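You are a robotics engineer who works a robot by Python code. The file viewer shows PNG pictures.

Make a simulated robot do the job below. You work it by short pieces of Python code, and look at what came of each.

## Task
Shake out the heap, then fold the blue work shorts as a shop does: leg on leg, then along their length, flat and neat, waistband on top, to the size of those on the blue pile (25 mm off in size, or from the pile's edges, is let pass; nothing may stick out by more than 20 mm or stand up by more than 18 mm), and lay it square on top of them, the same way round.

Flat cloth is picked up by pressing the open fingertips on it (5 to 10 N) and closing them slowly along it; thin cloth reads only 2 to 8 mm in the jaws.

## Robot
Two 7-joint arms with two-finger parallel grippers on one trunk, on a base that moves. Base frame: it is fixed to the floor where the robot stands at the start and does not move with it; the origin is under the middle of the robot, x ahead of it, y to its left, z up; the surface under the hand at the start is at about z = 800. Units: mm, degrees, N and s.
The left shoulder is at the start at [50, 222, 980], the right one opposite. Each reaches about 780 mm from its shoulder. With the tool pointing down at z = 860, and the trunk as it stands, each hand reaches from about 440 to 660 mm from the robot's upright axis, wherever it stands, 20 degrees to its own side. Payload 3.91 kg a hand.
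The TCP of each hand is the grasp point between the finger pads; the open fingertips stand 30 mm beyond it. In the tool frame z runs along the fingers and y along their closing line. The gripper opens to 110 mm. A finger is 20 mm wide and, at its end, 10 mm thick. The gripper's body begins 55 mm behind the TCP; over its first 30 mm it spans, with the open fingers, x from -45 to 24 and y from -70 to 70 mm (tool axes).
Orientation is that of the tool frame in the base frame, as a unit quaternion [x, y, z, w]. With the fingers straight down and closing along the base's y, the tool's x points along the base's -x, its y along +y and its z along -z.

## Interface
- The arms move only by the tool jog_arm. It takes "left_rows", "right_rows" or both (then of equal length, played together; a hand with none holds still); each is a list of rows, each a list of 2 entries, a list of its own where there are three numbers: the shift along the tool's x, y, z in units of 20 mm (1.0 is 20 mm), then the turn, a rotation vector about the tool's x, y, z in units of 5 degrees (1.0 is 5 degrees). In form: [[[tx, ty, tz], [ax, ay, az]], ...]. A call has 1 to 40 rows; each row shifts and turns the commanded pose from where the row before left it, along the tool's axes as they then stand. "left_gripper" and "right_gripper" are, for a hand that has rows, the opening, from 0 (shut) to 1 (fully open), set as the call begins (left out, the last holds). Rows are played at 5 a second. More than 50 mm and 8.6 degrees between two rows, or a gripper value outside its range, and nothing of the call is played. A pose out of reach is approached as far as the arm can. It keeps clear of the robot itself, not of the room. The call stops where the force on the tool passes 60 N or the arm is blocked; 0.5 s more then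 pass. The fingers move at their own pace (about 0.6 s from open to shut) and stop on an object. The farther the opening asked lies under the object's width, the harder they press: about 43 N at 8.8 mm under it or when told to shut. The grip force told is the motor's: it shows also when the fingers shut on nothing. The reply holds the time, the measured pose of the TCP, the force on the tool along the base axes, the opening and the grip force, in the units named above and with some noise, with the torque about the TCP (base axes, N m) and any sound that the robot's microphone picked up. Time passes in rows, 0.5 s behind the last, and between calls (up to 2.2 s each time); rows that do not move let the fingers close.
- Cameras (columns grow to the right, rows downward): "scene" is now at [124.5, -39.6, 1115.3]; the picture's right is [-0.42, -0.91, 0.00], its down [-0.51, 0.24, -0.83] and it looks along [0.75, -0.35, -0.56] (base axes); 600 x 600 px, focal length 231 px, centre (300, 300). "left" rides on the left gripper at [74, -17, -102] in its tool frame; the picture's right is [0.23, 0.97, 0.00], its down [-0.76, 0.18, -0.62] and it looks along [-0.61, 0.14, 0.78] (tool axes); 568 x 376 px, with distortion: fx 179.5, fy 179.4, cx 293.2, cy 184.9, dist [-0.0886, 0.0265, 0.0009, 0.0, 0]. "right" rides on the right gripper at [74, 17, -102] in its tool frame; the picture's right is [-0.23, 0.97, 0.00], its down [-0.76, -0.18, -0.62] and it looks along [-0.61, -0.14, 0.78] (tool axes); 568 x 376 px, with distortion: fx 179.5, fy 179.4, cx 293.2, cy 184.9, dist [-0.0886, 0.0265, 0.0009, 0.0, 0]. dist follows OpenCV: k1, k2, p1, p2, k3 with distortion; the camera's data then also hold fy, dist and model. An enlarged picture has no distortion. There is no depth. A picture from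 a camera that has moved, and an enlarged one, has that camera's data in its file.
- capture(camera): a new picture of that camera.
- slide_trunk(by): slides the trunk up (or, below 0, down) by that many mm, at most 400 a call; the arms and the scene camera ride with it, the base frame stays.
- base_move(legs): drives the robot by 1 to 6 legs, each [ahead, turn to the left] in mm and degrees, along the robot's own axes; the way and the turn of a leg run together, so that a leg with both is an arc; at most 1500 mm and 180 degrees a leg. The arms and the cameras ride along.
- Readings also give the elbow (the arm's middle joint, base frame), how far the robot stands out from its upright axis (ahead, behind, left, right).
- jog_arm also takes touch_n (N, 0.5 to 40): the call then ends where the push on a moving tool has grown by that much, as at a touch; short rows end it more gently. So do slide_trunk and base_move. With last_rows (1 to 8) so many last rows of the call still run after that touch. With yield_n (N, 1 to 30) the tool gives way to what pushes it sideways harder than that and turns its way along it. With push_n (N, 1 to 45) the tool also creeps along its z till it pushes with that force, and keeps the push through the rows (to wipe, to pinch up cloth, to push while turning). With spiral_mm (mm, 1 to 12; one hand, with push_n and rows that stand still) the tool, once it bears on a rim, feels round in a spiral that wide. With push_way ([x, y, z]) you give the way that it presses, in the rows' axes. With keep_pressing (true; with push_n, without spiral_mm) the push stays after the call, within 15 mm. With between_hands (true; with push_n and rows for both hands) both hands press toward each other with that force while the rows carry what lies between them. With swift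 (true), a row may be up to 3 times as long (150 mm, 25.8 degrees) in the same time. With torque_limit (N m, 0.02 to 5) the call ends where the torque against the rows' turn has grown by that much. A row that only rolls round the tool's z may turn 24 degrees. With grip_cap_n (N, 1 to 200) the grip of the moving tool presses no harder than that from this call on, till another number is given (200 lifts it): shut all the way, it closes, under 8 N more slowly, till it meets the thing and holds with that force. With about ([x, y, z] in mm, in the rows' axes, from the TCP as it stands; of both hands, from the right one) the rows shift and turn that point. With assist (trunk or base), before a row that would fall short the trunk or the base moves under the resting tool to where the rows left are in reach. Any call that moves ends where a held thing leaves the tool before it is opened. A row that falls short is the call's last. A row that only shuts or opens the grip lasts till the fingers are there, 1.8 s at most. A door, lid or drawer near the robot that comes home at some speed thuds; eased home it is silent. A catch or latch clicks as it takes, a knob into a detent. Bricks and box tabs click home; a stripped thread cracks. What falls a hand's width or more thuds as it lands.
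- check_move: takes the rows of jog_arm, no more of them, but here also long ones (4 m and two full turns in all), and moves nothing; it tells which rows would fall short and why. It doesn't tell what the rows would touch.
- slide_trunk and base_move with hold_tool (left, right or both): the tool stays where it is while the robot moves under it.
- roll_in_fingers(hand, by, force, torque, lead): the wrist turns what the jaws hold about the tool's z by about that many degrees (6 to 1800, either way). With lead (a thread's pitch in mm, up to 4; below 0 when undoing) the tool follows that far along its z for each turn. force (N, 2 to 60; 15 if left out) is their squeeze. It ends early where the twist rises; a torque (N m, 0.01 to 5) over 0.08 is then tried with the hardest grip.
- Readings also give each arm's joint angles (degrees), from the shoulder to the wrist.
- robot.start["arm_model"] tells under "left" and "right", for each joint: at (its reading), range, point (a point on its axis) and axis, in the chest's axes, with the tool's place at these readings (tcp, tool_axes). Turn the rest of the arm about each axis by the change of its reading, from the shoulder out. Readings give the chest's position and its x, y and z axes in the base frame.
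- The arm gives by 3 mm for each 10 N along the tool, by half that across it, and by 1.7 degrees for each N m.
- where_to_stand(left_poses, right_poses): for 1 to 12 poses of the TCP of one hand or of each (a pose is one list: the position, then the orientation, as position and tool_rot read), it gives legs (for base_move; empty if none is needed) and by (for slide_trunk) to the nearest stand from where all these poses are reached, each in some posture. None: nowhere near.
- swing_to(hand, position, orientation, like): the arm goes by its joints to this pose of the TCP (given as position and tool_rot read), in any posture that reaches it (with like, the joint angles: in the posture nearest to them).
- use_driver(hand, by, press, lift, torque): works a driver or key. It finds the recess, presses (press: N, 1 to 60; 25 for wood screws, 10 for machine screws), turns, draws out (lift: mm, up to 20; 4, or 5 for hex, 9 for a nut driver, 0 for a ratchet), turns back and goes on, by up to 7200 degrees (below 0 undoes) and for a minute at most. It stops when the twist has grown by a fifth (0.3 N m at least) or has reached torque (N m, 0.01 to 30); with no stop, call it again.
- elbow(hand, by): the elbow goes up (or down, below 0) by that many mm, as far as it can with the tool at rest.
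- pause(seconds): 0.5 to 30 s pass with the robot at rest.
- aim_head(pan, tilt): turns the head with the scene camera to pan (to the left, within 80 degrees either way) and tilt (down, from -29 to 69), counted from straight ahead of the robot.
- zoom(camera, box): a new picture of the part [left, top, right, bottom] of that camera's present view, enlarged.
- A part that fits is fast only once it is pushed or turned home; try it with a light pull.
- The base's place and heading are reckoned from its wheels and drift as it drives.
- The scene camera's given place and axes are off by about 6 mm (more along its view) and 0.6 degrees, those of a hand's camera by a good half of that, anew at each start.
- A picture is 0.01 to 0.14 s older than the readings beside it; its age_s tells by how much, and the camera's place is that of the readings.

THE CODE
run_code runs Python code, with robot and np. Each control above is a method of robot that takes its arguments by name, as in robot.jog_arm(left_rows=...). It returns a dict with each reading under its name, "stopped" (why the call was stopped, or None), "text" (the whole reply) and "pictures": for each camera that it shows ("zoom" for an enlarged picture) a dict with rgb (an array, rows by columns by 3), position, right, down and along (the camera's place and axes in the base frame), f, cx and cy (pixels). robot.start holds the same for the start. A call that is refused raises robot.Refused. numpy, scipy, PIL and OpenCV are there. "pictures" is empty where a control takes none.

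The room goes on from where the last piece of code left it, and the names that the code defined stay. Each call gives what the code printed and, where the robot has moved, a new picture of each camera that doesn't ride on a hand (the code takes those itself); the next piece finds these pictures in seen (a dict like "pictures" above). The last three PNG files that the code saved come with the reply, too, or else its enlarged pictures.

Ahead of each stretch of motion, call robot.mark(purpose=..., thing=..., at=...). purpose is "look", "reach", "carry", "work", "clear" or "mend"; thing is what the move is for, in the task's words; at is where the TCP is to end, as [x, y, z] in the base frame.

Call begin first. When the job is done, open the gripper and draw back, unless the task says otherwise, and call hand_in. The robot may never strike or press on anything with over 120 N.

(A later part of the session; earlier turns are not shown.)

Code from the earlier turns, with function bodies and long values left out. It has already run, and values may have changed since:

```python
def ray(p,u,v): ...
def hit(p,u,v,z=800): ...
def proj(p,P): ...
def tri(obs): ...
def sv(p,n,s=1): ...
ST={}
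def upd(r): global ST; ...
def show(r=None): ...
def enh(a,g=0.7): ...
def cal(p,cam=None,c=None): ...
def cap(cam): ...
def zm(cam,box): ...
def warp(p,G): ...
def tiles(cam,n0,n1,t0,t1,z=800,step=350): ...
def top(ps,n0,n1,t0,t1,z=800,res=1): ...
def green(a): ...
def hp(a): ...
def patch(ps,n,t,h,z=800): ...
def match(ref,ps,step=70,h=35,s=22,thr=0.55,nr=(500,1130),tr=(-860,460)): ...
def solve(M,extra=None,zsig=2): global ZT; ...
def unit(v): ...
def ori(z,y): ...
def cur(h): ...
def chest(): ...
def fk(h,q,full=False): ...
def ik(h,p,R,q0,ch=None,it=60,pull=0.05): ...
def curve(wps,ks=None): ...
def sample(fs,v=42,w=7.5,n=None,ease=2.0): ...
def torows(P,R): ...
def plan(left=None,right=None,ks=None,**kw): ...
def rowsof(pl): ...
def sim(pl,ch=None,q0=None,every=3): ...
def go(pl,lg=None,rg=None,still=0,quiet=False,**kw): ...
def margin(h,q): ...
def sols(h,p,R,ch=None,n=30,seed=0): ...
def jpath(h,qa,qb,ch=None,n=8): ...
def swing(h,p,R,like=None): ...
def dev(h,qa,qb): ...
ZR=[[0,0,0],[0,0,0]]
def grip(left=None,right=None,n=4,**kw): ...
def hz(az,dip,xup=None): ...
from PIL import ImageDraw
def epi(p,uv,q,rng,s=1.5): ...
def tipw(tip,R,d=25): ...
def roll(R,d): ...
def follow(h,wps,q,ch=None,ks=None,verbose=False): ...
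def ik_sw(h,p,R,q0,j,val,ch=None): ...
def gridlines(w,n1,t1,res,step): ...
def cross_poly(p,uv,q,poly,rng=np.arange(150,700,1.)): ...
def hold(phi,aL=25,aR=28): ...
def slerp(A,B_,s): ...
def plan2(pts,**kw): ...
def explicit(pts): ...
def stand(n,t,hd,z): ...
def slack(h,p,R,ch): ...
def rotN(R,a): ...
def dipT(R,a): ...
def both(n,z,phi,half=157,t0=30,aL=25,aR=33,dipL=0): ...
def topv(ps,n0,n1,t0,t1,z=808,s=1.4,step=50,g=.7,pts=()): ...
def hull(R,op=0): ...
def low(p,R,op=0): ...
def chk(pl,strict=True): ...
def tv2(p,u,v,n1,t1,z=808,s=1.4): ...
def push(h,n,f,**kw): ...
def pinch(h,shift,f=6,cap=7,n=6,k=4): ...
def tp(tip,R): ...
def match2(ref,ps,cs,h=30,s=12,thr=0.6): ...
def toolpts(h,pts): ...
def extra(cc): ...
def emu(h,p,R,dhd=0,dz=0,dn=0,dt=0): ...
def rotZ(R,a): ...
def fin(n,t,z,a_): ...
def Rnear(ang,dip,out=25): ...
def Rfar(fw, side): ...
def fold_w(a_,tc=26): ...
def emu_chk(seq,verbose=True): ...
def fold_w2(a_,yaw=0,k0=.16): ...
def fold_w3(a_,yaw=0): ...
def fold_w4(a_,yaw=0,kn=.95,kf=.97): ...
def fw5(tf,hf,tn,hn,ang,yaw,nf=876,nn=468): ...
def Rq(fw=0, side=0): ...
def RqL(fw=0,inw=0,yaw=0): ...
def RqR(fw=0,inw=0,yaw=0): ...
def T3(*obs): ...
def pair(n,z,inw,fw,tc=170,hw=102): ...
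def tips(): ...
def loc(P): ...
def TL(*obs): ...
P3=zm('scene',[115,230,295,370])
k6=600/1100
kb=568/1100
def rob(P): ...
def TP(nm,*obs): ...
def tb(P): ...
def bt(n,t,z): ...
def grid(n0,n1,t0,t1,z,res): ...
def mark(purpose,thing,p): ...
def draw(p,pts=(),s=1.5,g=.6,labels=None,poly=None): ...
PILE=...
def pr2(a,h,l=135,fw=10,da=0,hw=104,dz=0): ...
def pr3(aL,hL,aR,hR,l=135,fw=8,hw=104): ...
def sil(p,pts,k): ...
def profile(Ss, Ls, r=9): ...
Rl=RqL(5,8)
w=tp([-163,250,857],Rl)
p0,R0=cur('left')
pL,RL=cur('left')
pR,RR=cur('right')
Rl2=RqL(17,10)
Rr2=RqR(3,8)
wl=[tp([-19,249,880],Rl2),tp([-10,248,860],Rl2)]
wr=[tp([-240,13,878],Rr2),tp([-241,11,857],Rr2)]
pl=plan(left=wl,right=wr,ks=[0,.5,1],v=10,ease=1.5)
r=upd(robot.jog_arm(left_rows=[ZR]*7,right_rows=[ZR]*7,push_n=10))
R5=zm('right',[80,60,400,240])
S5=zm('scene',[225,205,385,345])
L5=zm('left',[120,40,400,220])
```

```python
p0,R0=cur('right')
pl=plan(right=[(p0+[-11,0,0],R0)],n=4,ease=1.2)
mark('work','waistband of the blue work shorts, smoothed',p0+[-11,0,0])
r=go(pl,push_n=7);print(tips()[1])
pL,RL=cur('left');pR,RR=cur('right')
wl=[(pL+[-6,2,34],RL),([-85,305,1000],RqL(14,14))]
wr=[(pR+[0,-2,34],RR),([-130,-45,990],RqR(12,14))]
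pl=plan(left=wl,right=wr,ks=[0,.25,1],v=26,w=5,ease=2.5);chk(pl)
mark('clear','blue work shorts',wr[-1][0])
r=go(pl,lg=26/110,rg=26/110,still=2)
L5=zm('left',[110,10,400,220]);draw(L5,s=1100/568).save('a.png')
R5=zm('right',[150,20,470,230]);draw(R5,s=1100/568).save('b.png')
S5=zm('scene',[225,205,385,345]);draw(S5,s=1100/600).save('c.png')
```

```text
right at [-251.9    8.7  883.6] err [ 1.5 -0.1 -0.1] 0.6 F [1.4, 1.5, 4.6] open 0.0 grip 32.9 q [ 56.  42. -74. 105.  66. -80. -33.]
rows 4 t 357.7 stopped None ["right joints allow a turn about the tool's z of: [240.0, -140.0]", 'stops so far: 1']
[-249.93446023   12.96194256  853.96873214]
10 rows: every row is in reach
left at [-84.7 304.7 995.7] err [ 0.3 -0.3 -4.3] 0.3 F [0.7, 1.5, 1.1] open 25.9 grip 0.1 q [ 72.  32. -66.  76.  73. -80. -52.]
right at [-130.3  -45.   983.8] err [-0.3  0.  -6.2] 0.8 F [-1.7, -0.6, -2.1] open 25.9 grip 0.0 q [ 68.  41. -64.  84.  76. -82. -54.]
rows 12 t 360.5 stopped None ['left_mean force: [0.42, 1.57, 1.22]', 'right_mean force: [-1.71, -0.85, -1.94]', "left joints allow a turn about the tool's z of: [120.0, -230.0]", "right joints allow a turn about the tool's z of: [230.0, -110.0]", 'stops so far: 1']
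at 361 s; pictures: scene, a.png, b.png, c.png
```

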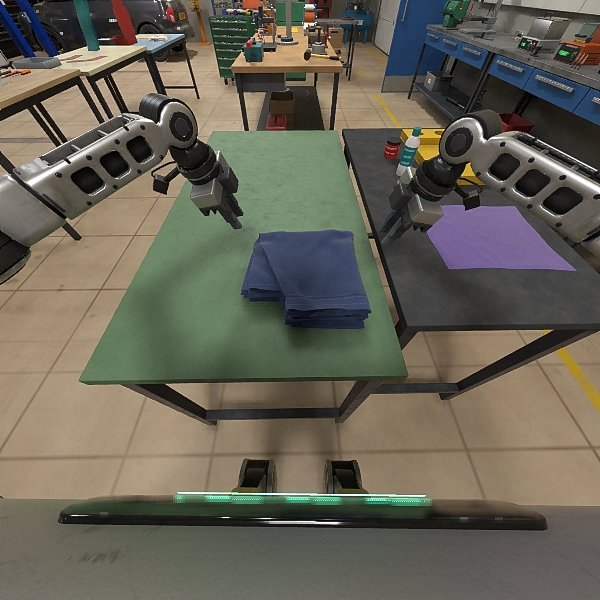

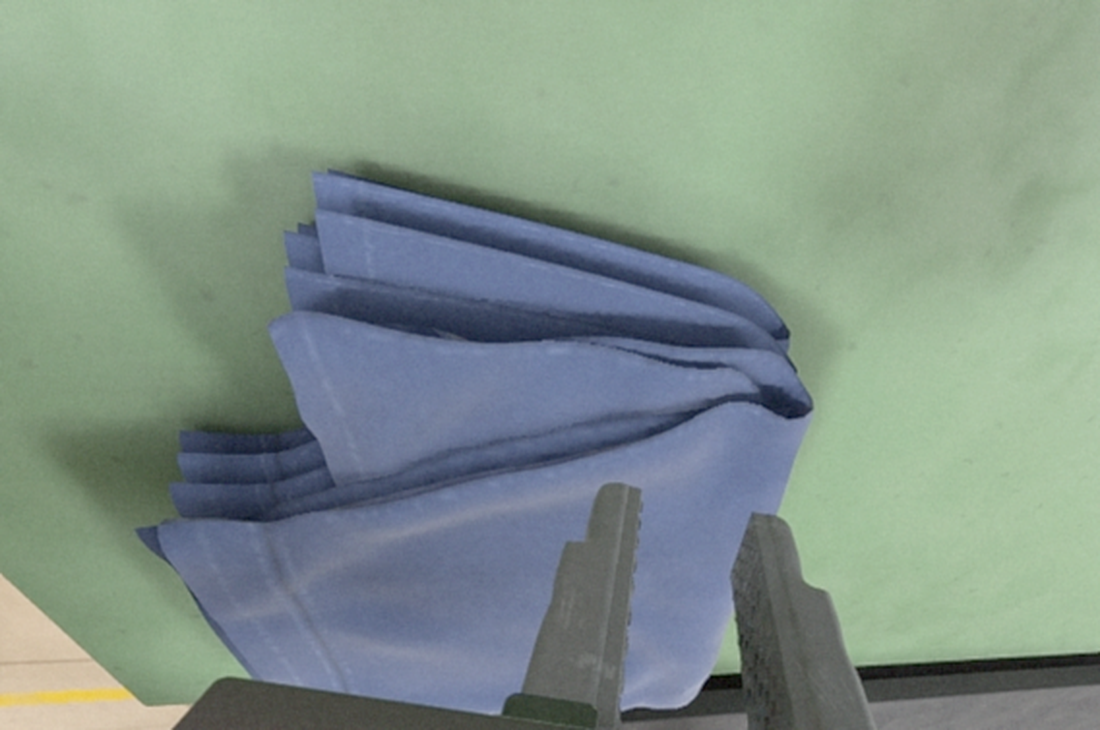

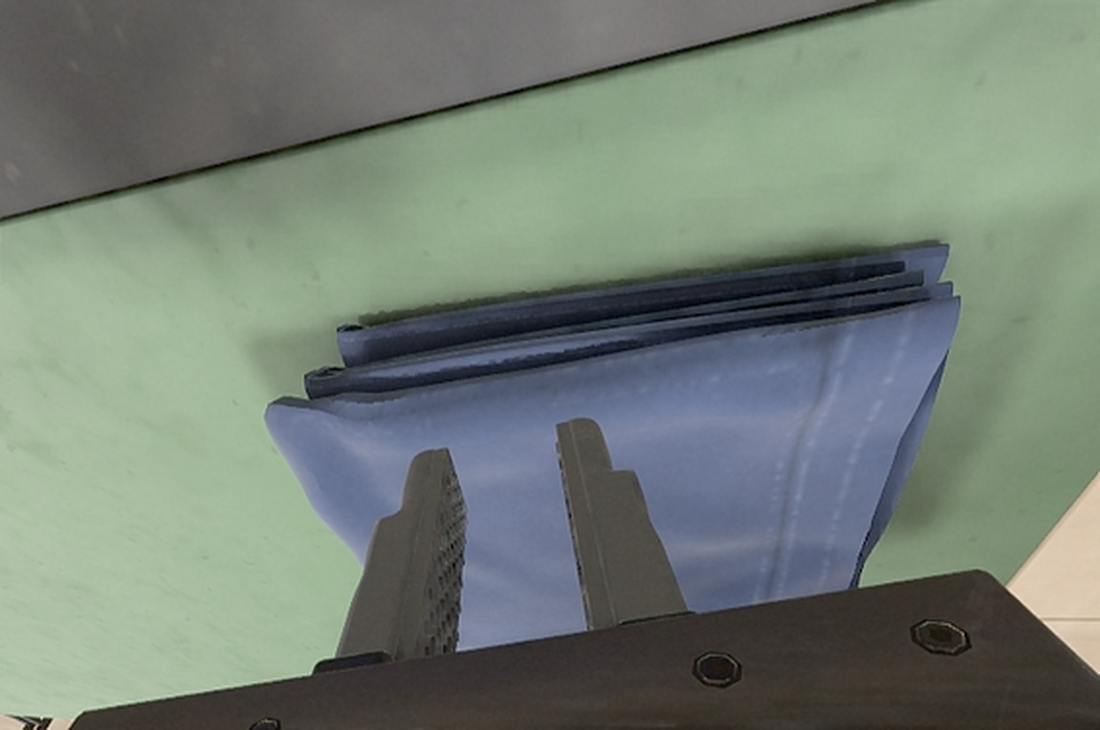

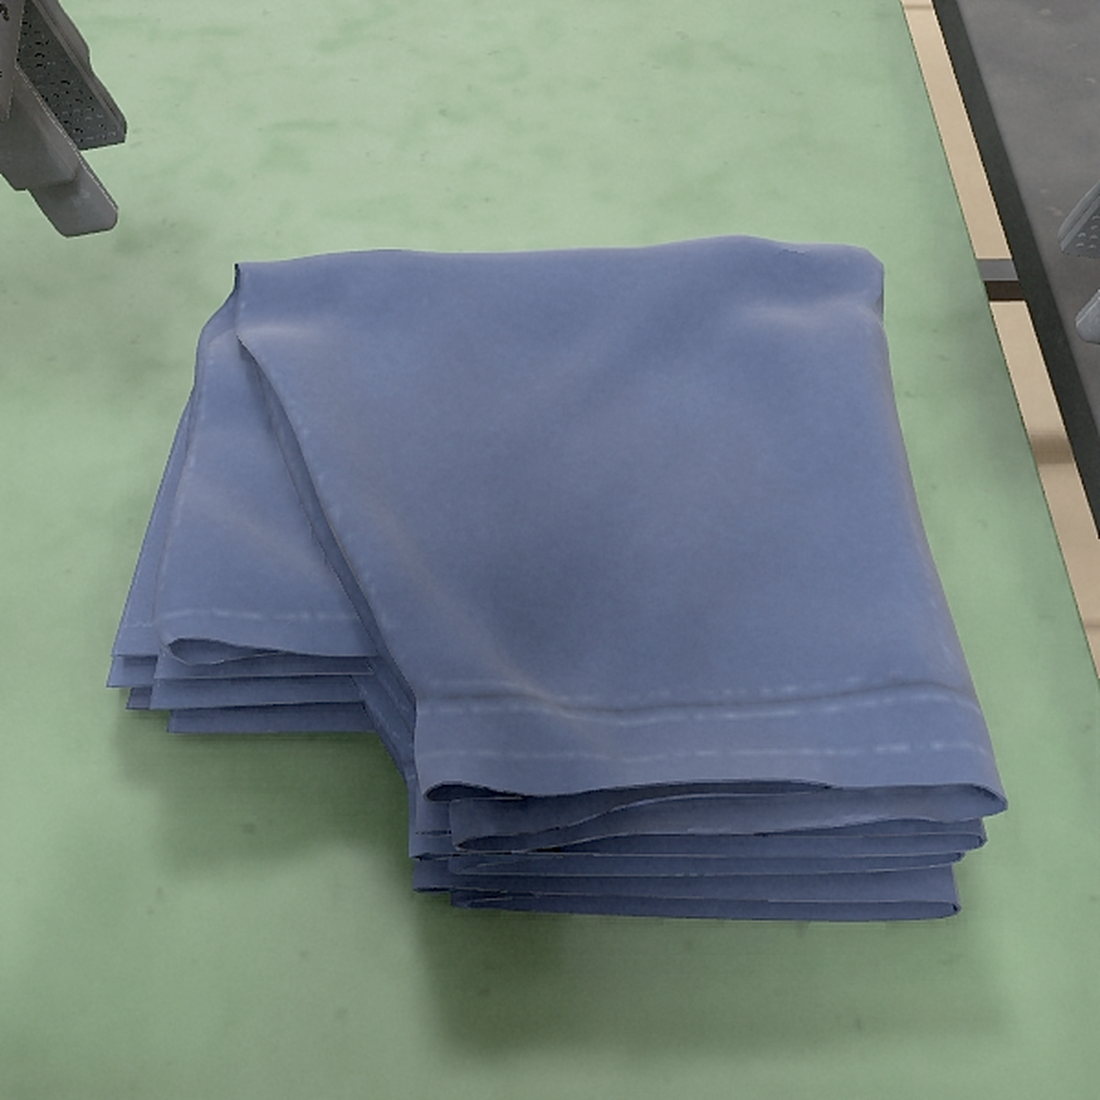

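```python
print('fold L top',T3((S5,238*k6,263*k6),(L5,808*kb,414*kb)))
print('fold R corner (S,R)',T3((S5,878*k6,256*k6),(R5,268*kb,405*kb)))
print('fold R corner (S,L)',T3((S5,868*k6,249*k6),(L5,688*kb,705*kb)))
print('waist L top',T3((S5,425*k6,793*k6),(L5,160*kb,524*kb)))
print('waist L low',T3((S5,453*k6,848*k6),(L5,136*kb,529*kb)))
print('waist R',T3((S5,1006*k6,808*k6),(R5,960*kb,297*kb)))
print('hem L',T3((S5,168*k6,646*k6),(L5,271*kb,325*kb)))
print('hem L side',T3((S5,156*k6,612*k6),(L5,305*kb,311*kb)))
print('notch L',T3((S5,202*k6,333*k6),(L5,770*kb,352*kb)))
print('pile check: hem lower',T3((S5,113*k6,656*k6),(L5,316*kb,209*kb)))
seamR=np.array([(838,330),(828,370),(810,410),(795,470),(783,530),(775,595)])*kb
for uv in[(965,695),(920,682),(850,688),(780,696),(700,701)]:
    print('band seam R',uv,cross_poly(S5,np.array(uv)*k6,R5,seamR,rng=np.arange(400,900,.5)))
lowR=np.array([(947,365),(930,410),(905,480),(885,530),(862,570)])*kb
for uv in[(880,822),(800,832),(700,840),(600,846)]:
    print('lower waist edge',uv,cross_poly(S5,np.array(uv)*k6,R5,lowR,rng=np.arange(400,900,.5)))
Ss=sil(S5,[(238,263),(290,260),(340,253),(390,249),(450,253),(520,253),(600,249),(670,244),(740,236),(790,243),(850,246),(875,254)],k6)
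Ls=sil(L5,[(813,405),(800,450),(785,495),(735,605),(720,645),(705,680),(690,703)],kb)
Rs_=sil(R5,[(265,412),(280,445),(298,475),(312,508),(340,540),(360,562)],kb)
print('l, front a, top z (L)',profile(Ss,Ls));print('(R)',profile(Ss,Rs_))
topv([S5],-330,60,-60,340,z=864,s=2.4,pts=PILE).save('c.png')
```

```text
fold L top (array([  4., 270., 868.]), array([0.9, 0.9]))
fold R corner (S,R) (array([  6.,  -3., 868.]), array([0.7, 0.7]))
fold R corner (S,L) (array([ 13.,   1., 868.]), array([0.6, 0.6]))
waist L top (array([-261.,  186.,  860.]), array([1.5, 1.5]))
waist L low (array([-276.,  176.,  852.]), array([0.2, 0.2]))
waist R (array([-264.,   -8.,  855.]), array([0.1, 0.1]))
hem L (array([-195.,  278.,  857.]), array([1.1, 1.1]))
hem L side (array([-182.,  285.,  860.]), array([2.3, 2.3]))
notch L (array([-15., 286., 848.]), array([0.5, 0.5]))
pile check: hem lower (array([-179.,  306.,  832.]), array([1.3, 1.3]))
band seam R (965, 695) (array([-226.,    1.,  866.]), np.float64(0.3))
band seam R (920, 682) (array([-223.,   17.,  870.]), np.float64(0.3))
band seam R (850, 688) (array([-223.,   40.,  867.]), np.float64(0.3))
band seam R (780, 696) (array([-224.,   64.,  865.]), np.float64(0.3))
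band seam R (700, 701) (array([-225.,   91.,  864.]), np.float64(0.1))
lower waist edge (880, 822) (array([-270.,   35.,  856.]), np.float64(0.1))
lower waist edge (800, 832) (array([-272.,   61.,  854.]), np.float64(0.2))
lower waist edge (700, 840) (array([-275.,   94.,  854.]), np.float64(0.2))
lower waist edge (600, 846) (array([-276.,  127.,  853.]), np.float64(0.3))
l, front a, top z (L) [(20, 16, 871), (50, 16, 875), (80, 18, 872), (110, 18, 869), (140, 16, 869), (170, 15, 869), (200, 11, 874), (230, 13, 871), (260, 10, 869)]
(R) [(20, 12, 875), (50, 14, 876), (80, 13, 875), (110, 8, 876)]
at 361 s; pictures: c.png
```

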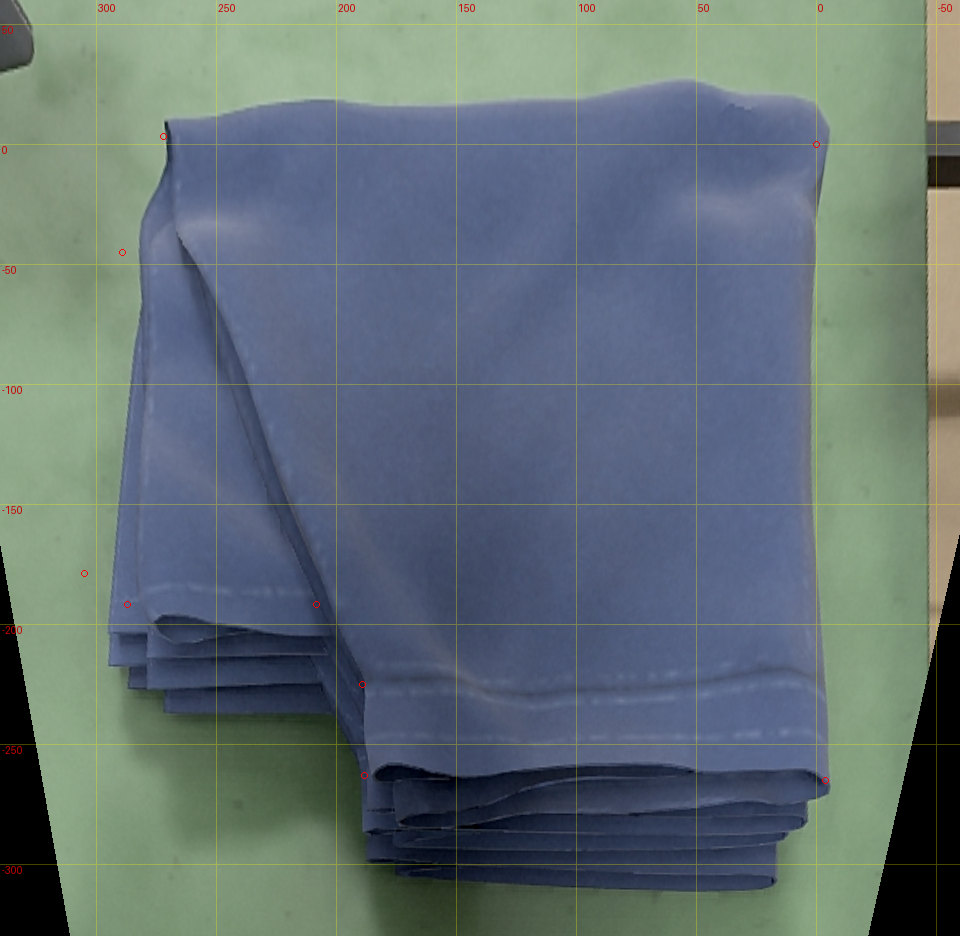

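```python
import cv2
def edge_pts(p,axis,lo,hi,step,first):
    "blue/green boundary; axis 0: per column scan rows, axis 1: per row scan columns"
    im=cv2.GaussianBlur(p['rgb'].astype(float),(0,0),.8);m=im[...,2]-im[...,1];out=[]
    for i in range(lo,hi,step):
        line=m[:,i] if axis==0 else m[i,:]
        idx=np.arange(len(line)) if first else np.arange(len(line))[::-1]
        v=line[idx];k=np.where((v[:-1]<0)&(v[1:]>=0))[0]
        k=[j for j in k if j>6 and v[j-6]<-8 and j+7<len(v) and v[j+6]>8]
        if not k: continue
        j=k[0];mid=(v[j-6]+v[j+6])/2;jj=j-6+np.argmax(v[j-6:j+7]>=mid)-1
        x=idx[jj]+(mid-v[jj])/(v[jj+1]-v[jj])*(idx[jj+1]-idx[jj])
        out.append((i,x) if axis==0 else (x,i))
    return out
cS=zm('scene',[250,218,362,252]);cL=zm('left',[270,105,350,222]);cR=zm('right',[205,118,300,205])
eS=edge_pts(cS,0,20,590,8,True);eL=edge_pts(cL,1,4,372,4,False);eR=edge_pts(cR,1,4,372,4,True)
def mk(p,e,nm,s):
    im=draw(p,s=s);d=ImageDraw.Draw(im)
    for u,v in e: d.ellipse([(u+.5)*s-2,(v+.5)*s-2,(u+.5)*s+2,(v+.5)*s+2],outline='red')
    im.save(nm)
mk(cS,eS,'a.png',1.8);mk(cL,eL,'b.png',1.9);mk(cR,eR,'c.png',1.9)
Ss=sil(cS,eS,1);Ls=sil(cL,eL,1);Rs_=sil(cR,eR,1)
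print('L',profile(Ss,Ls));print('R',profile(Ss,Rs_))
for z in(833,838): print('pile top pair, lower waist corner',tb(hit(P3,522*k6,808*k6,z)).round(),'top corner',tb(hit(P3,478*k6,812*k6,842)).round(),'lower edge mid',tb(hit(P3,750*k6,703*k6,z)).round(),'fold',tb(hit(P3,112*k6,410*k6,843)).round())
```

```text
L [(20, -125, 980), (50, -115, 975), (80, 19, 872), (110, 17, 870), (140, 12, 873), (170, 13, 872), (200, 10, 875), (230, 10, 874), (260, 7, 872)]
R [(20, 15, 873), (50, 12, 879), (80, 9, 880), (110, 9, 877)]
pile top pair, lower waist corner [-264.  175.  833.] top corner [-263.  188.  842.] lower edge mid [-264.   89.  833.] fold [  3. 272. 843.]
pile top pair, lower waist corner [-267.  174.  838.] top corner [-263.  188.  842.] lower edge mid [-268.   89.  838.] fold [  3. 272. 843.]
at 361 s; pictures: a.png, b.png, c.png
```

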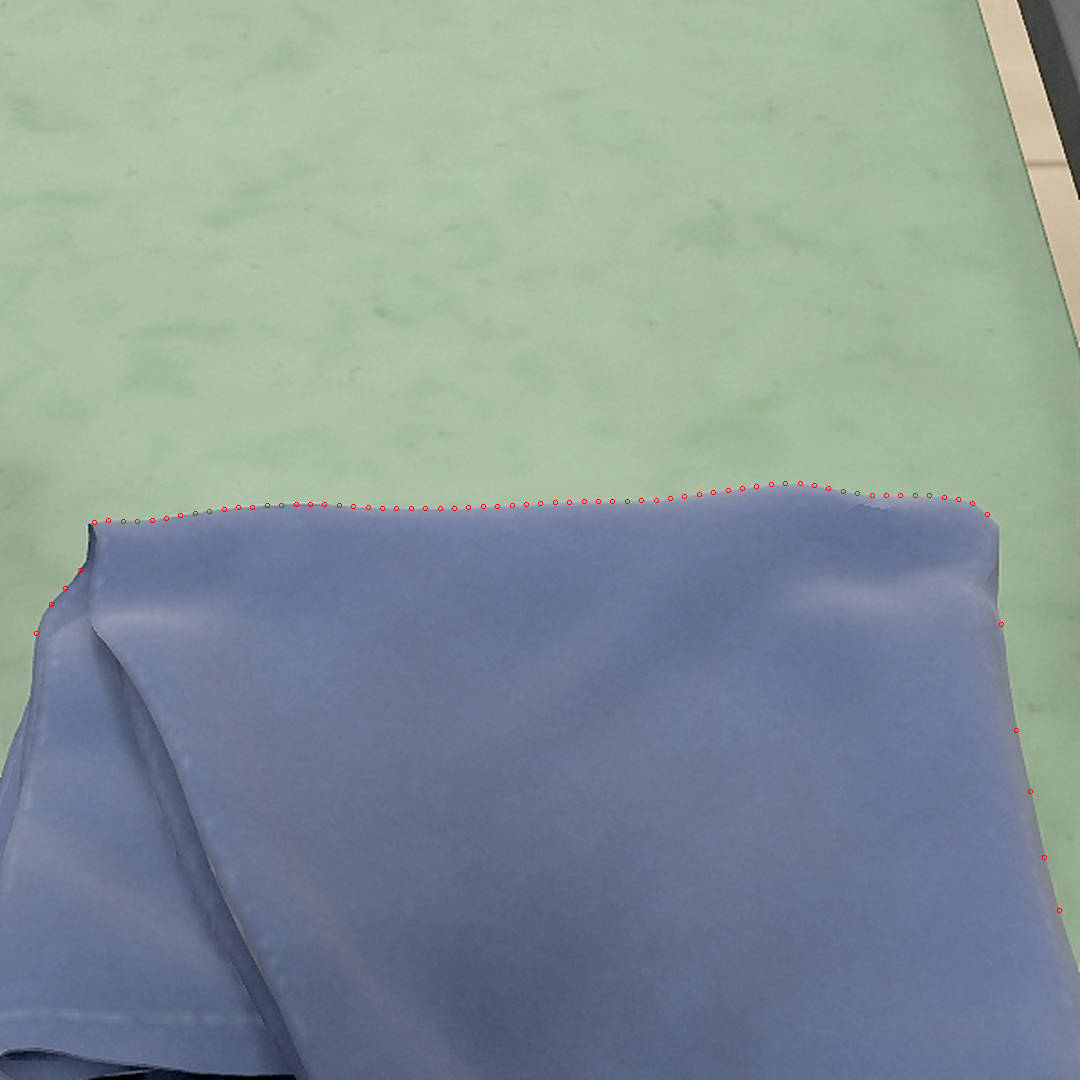

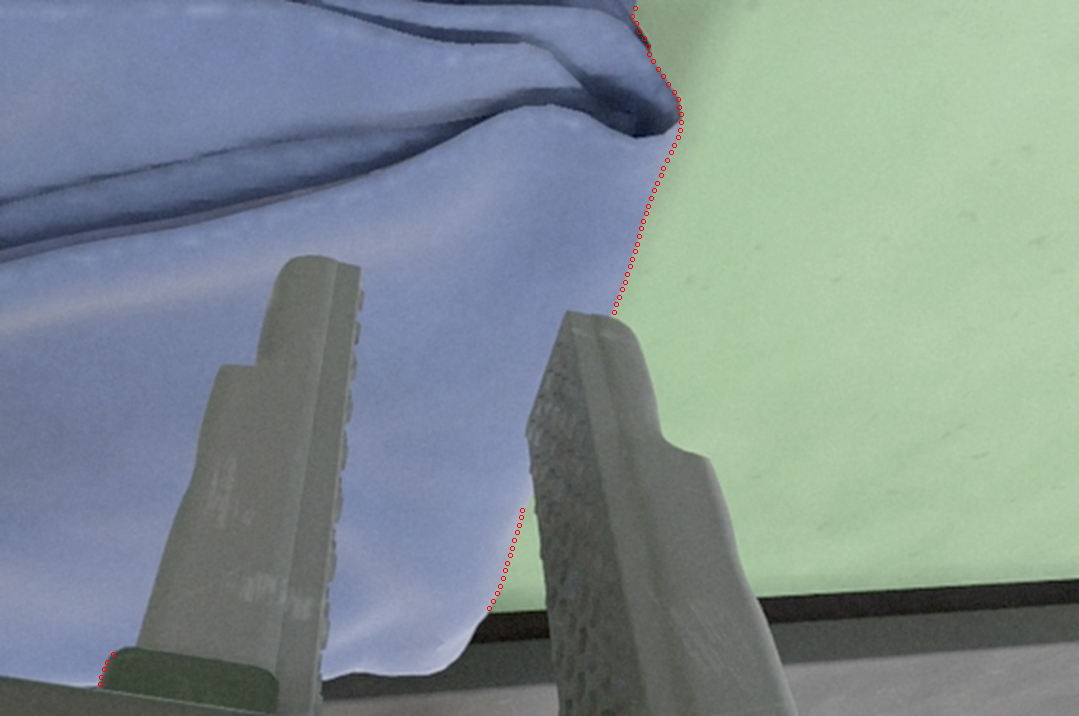

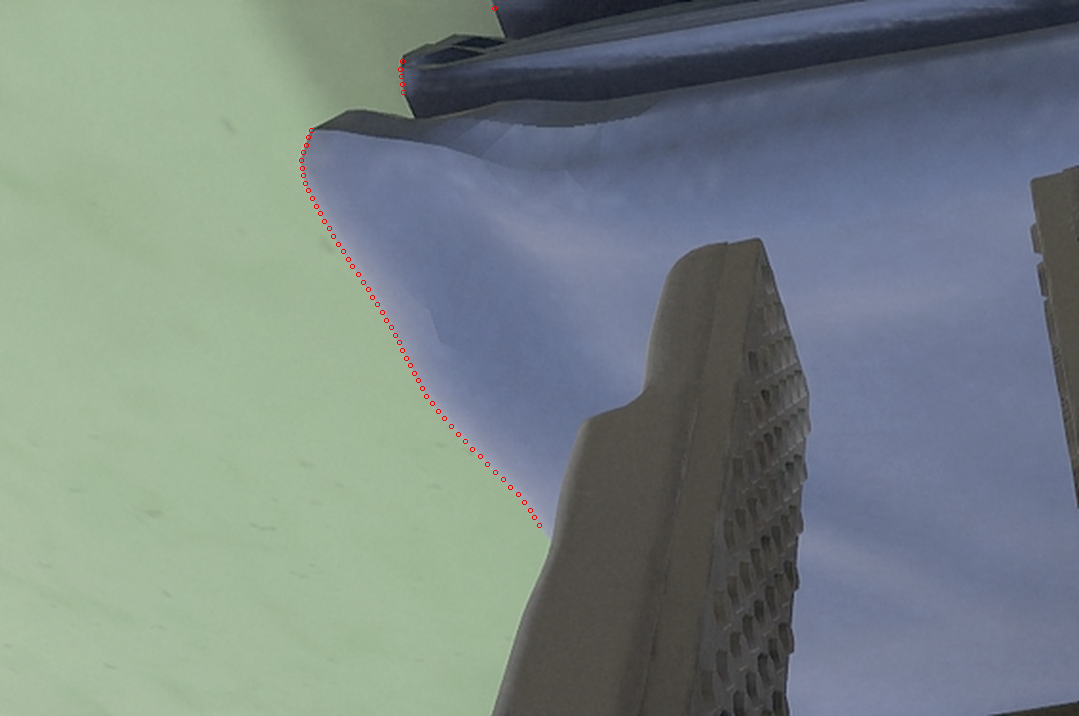

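```python
def Rt(fw,far=True): return ori([np.sin(np.radians(fw)),0,-np.cos(np.radians(fw))],[0,-1 if far else 1,0])
RLw=Rt(0,True);RRf=Rt(21,False)
wl=[([-220,215,975],slerp(cur('left')[1],RLw,.6)),tp([-298,128,885],RLw),tp([-297,124,843],RLw)]
wr=[([-85,25,965],slerp(cur('right')[1],RRf,.6)),tp([-13,84,900],RRf),tp([-5,85,866],RRf)]
pl=plan(left=wl,right=wr,ks=[0,.42,.82,1],v=26,w=7.5,ease=2.5);chk(pl);sim(pl,every=6)
print(low(*wl[-1],70),low(*wr[-1],50))
mark('work','waistband and fold of the blue work shorts, squared and pressed',wl[-1][0])
r=go(pl,lg=70/110,rg=50/110,still=1)
print(tips())
L5=cap('left');draw(L5,s=1.9).save('a.png')
R5=cap('right');draw(R5,s=1.9).save('b.png')
S5=zm('scene',[225,205,385,365]);draw(S5,s=1100/600).save('c.png')
```

```text
17 rows: every row is in reach
left 0 [-85. 305. 996.] [ 72.  32. -66.  76.  73. -80. -52.] 0.0 0.0 [-359.  519. 1136.]
left 6 [-172.  252.  987.] [ 74.  33. -75.  92.  78. -84. -68.] 0.0 0.0 [-359.  523. 1145.]
left 12 [-274.  159.  949.] [ 78.  18. -90. 100.  78. -86. -86.] 0.0 0.0 [-330.  452. 1151.]
left 17 [-297.  124.  873.] [ 73.   9. -99.  92.  73. -80. -93.] 0.0 0.0 [-330.  405. 1120.]
right 0 [-130.  -45.  984.] [ 68.  41. -65.  84.  77. -81. -54.] 0.0 0.0 [-406. -247. 1129.]
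right 6 [-106.   -3.  975.] [ 69.  34. -68.  83.  68. -77. -13.] 0.0 0.0 [-385. -219. 1125.]
right 12 [-49.  64. 949.] [ 71.  14. -71.  60.  55. -75.  31.] 0.0 0.0 [-346. -121. 1121.]
right 17 [-16.  85. 894.] [ 71.  -2. -72.  30.  53. -64.  32.] 0.0 0.0 [-341.  -38. 1118.]
(843, 928) (862, 937)
left at [-297.6  124.4  874.2] err [-0.6  0.4  1.2] 0.5 F [-0.8, -0.4, 1.7] open 69.8 grip 0.0 q [ 66.  10. -91.  92.  67. -86. -96.]
right at [-15.3  84.9 894.6] err [ 0.4 -0.1  0.6] 0.2 F [-3.0, 2.9, -3.7] open 49.9 grip 0.0 q [ 69.  -3. -64.  29.  47. -66.  30.]
rows 18 t 364.2 stopped None ["left joints allow a turn about the tool's z of: [80.0, -290.0]", "right joints allow a turn about the tool's z of: [150.0, -200.0]", 'stops so far: 1']
[array([-297.77822124,  124.25645815,  844.20102063]), array([ -4.62513967,  85.02304367, 866.58115048])]
at 364 s; pictures: scene, a.png, b.png, c.png
```

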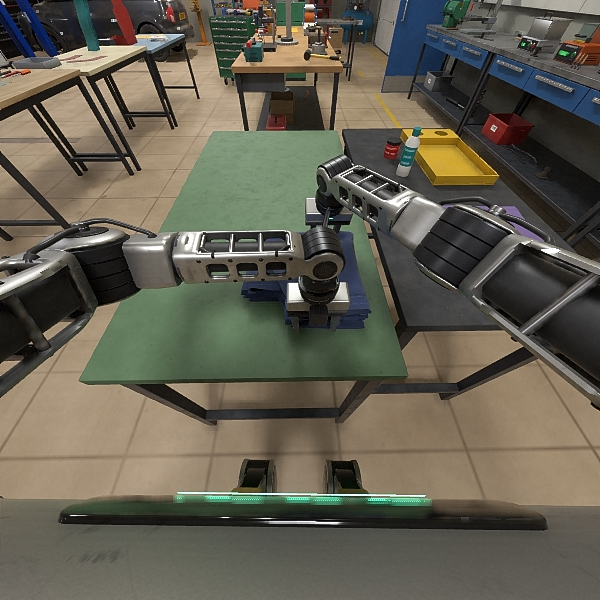

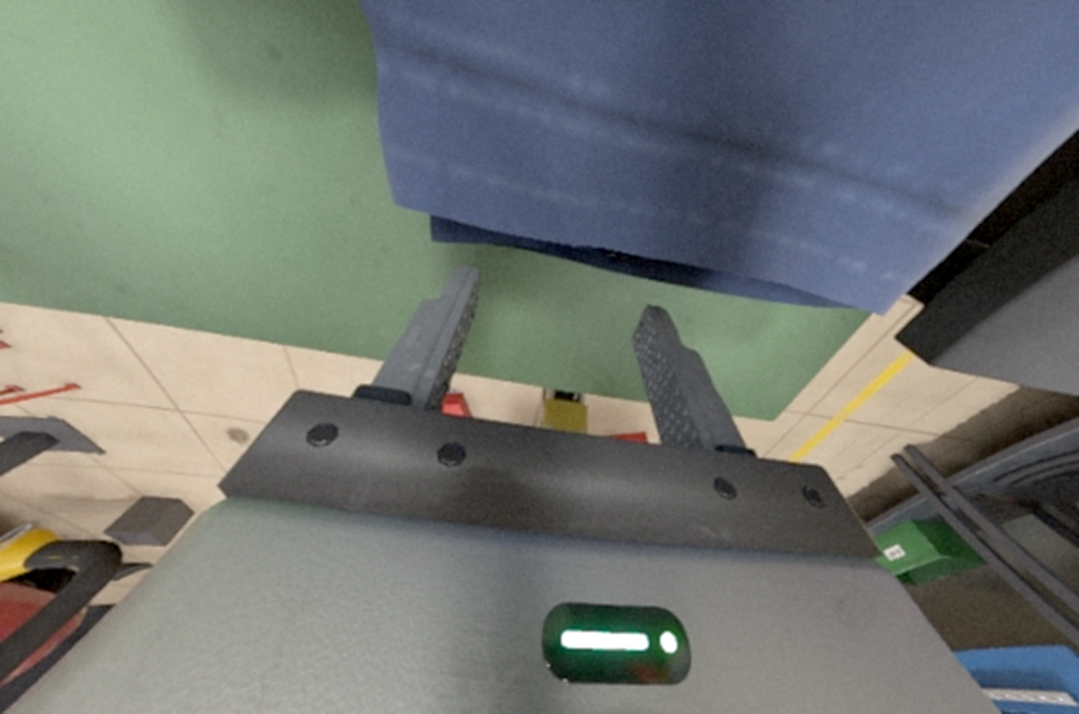

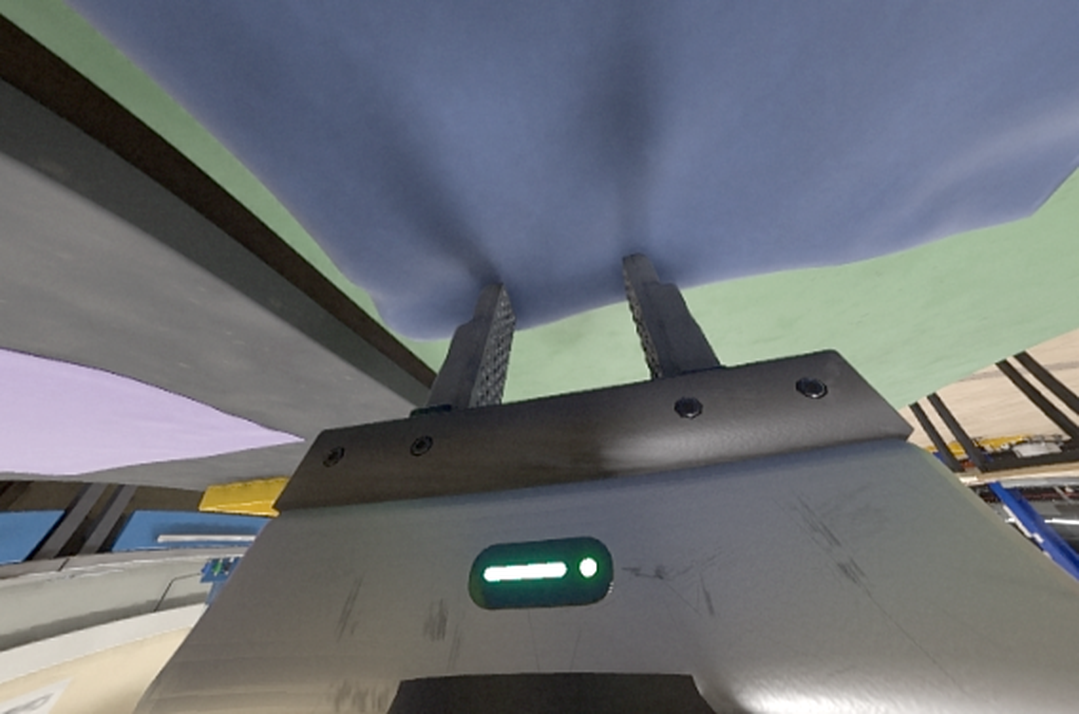

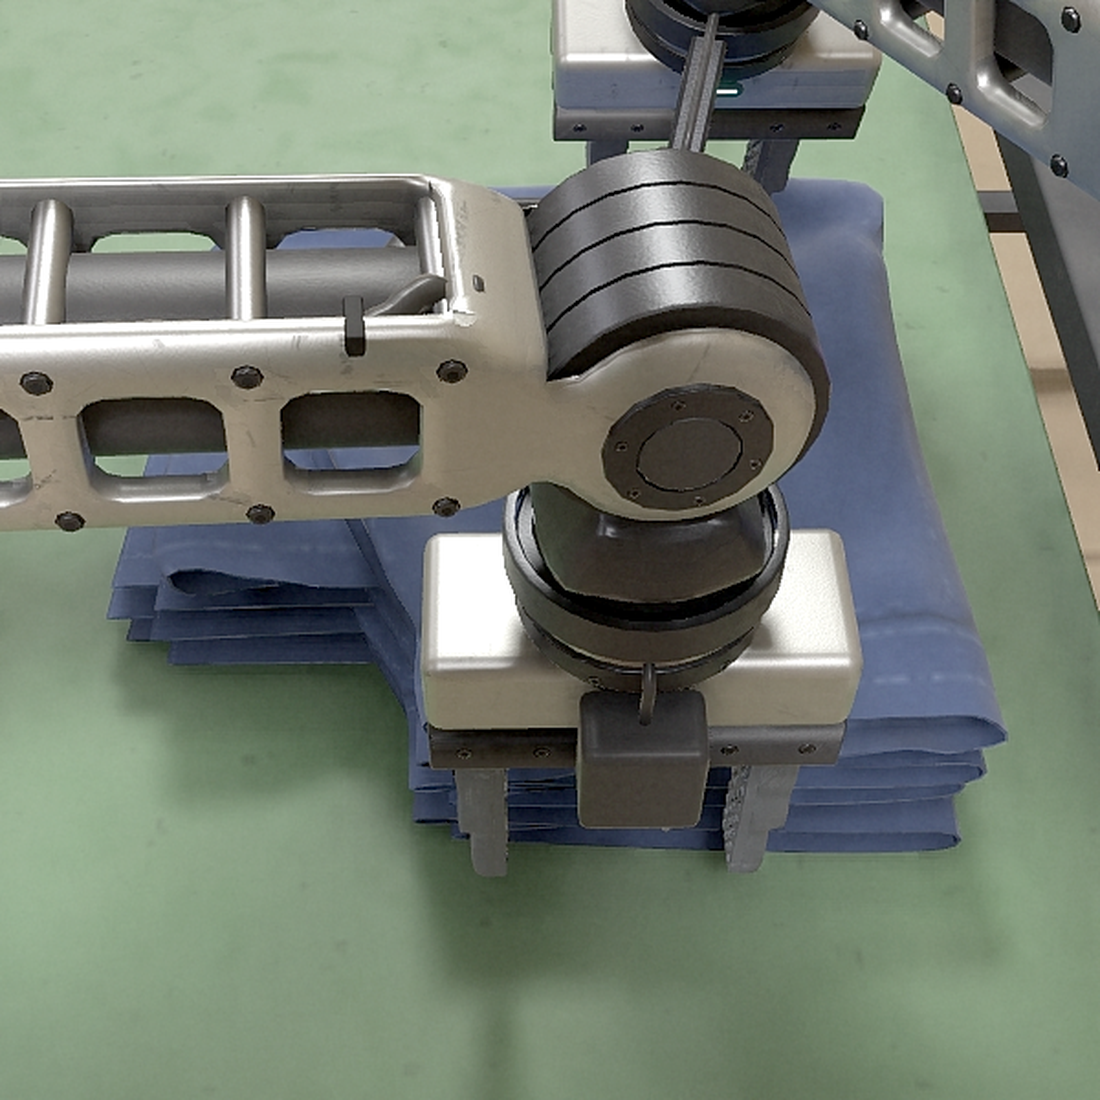

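```python
w=tp([-275,124,843],RLw)
pl=plan(left=[w],n=6,ease=1.5);chk(pl)
mark('work','waistband of the blue work shorts, squared',w[0])
r=go(pl,touch_n=6)
pl=plan(right=[tp([-5,85,860],RRf)],n=2,ease=.5)
mark('work','fold of the blue work shorts, pressed flat',pl['right'][0][-1])
r=go(pl);r=push('right',6,9)
print(tips())
L5=zm('left',[150,40,500,230]);draw(L5,s=1100/568).save('a.png')
R5=cap('right');draw(R5,s=1.9).save('b.png')
```

```text
6 rows: every row is in reach
left at [-275.9  124.   874. ] err [-0.9  0.   1. ] 0.3 F [1.4, -3.1, 0.3] open 69.8 grip 0.1 q [ 67.   9. -90.  88.  67. -86. -99.]
rows 6 t 365.8 stopped None ["left joints allow a turn about the tool's z of: [70.0, -300.0]", 'stops so far: 1']
right at [-15.8  85.6 891. ] err [-0.   0.6  3. ] 0.5 F [-2.6, 3.3, 1.6] open 49.9 grip 0.1 q [ 69.  -3. -64.  29.  46. -65.  31.]
rows 2 t 366.4 stopped None ["right joints allow a turn about the tool's z of: [150.0, -200.0]", 'stops so far: 1']
push right [-12.7  86.6 888. ] [-1.93, 1.85, 5.69] [-2.5, 1.2, 8.7] None
[array([-276.55086   ,  124.19466732,  844.40047979]), array([ -1.75767891,  86.88049829, 860.07811481])]
at 370 s; pictures: scene, a.png, b.png
```

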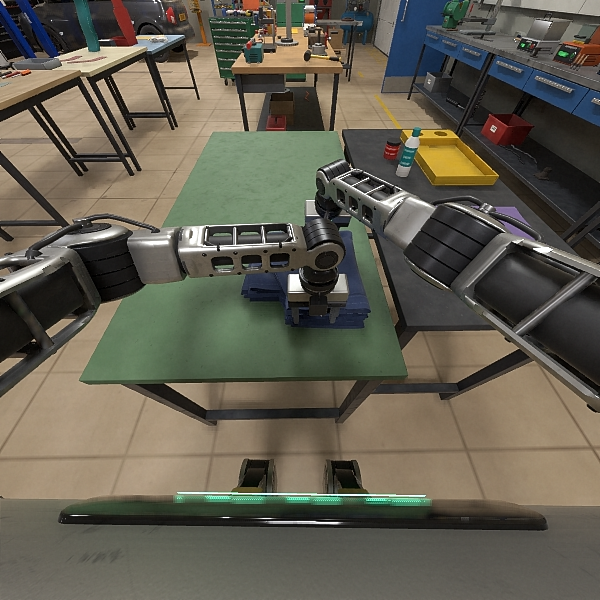

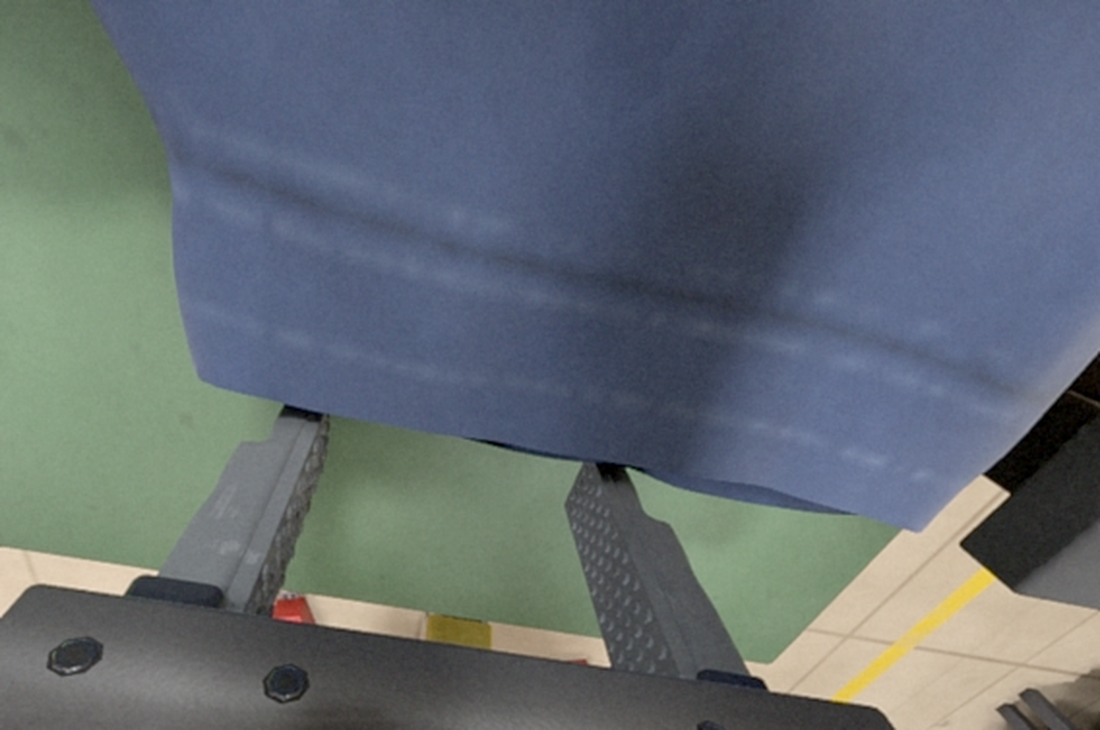

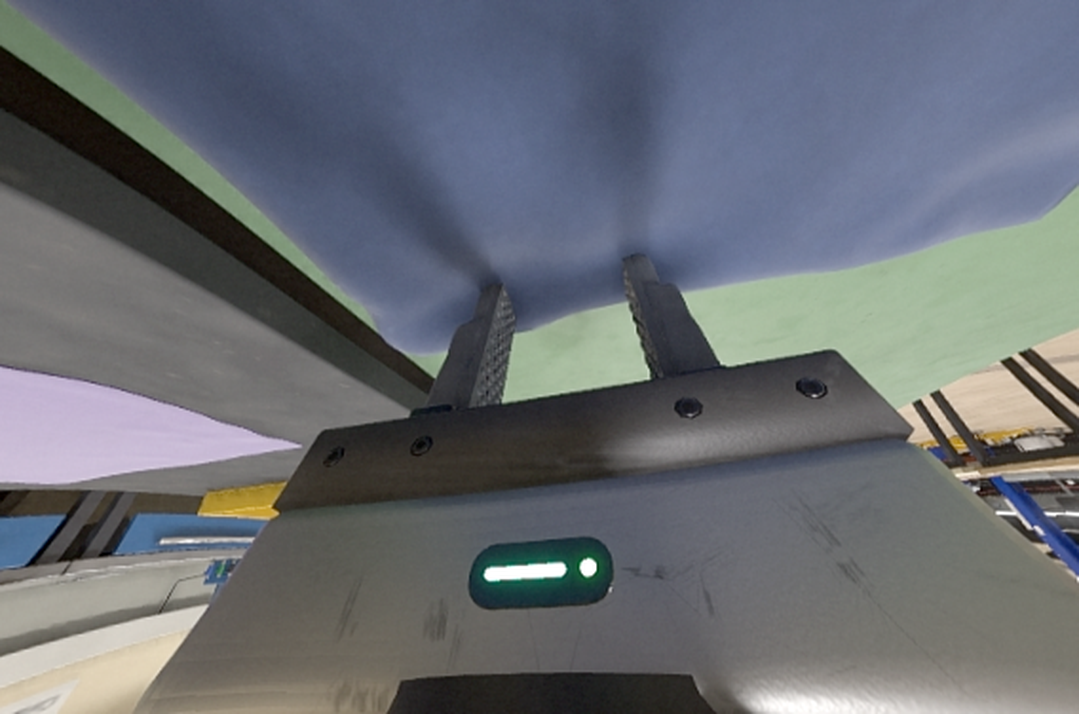

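```python
pL,RL=cur('left');pR,RR=cur('right')
RLf=Rt(20,True)
wl=[(pL+[-12,0,8],RL),(pL+[-5,10,62],RL),tp([-140,170,925],slerp(RL,RLf,.55)),tp([-16,182,905],RLf)]
wr=[(pR+[-6,0,22],RR),(pR+[-25,-20,65],RR),([-110,-30,1000],slerp(RR,Rt(12,False),.6)),([-170,-85,1010],Rt(12,False))]
pl=plan(left=wl,right=wr,ks=[0,.12,.3,.66,1],v=28,w=6,ease=2.5);chk(pl);sim(pl,every=8)
mark('reach','fold of the blue work shorts',wl[-1][0])
r=go(pl,lg=50/110,still=1)
L5=cap('left');draw(L5,s=1.9).save('a.png')
R5=cap('right');draw(R5,s=1.9).save('b.png')
S5=zm('scene',[225,205,385,345]);draw(S5,s=1100/600).save('c.png')
```

```text
16 rows: every row is in reach
left 0 [-277.  124.  874.] [ 68.   9. -91.  88.  68. -85. -99.] 0.0 0.0 [-340.  404. 1097.]
left 8 [-200.  160.  952.] [  82.   14.  -92.   85.   76.  -84. -106.] 0.0 0.0 [-324.  428. 1166.]
left 16 [-26. 182. 933.] [  79.   -2.  -90.   35.   70.  -66. -137.] 0.0 0.0 [-325.  346. 1156.]
right 0 [-13.  87. 888.] [ 69.  -5. -64.  24.  47. -63.  29.] 0.0 0.0 [-345.  -22. 1115.]
right 8 [-84.   2. 990.] [ 70.  25. -65.  75.  56. -87.  42.] 0.0 0.0 [-365. -178. 1124.]
right 16 [-170.  -85. 1010.] [ 74.  48. -71.  97.  72. -90.  45.] 0.0 0.0 [-424. -275. 1159.]
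left at [-25.4 181.9 932. ] err [ 0.9 -0.1 -1.2] 0.2 F [0.9, 1.3, -0.3] open 49.9 grip 0.1 q [  77.   -2.  -84.   35.   64.  -68. -138.]
right at [-170.   -84.9 1005.2] err [ 0.   0.1 -4.8] 0.6 F [-3.6, 4.0, -4.5] open 49.9 grip 0.0 q [ 62.  43. -54.  97.  63. -99.  41.]
rows 17 t 376.8 stopped None ["left joints allow a turn about the tool's z of: [30.0, -320.0]", "right joints allow a turn about the tool's z of: [140.0, -220.0]", 'stops so far: 1']
at 377 s; pictures: scene, a.png, b.png, c.png
```

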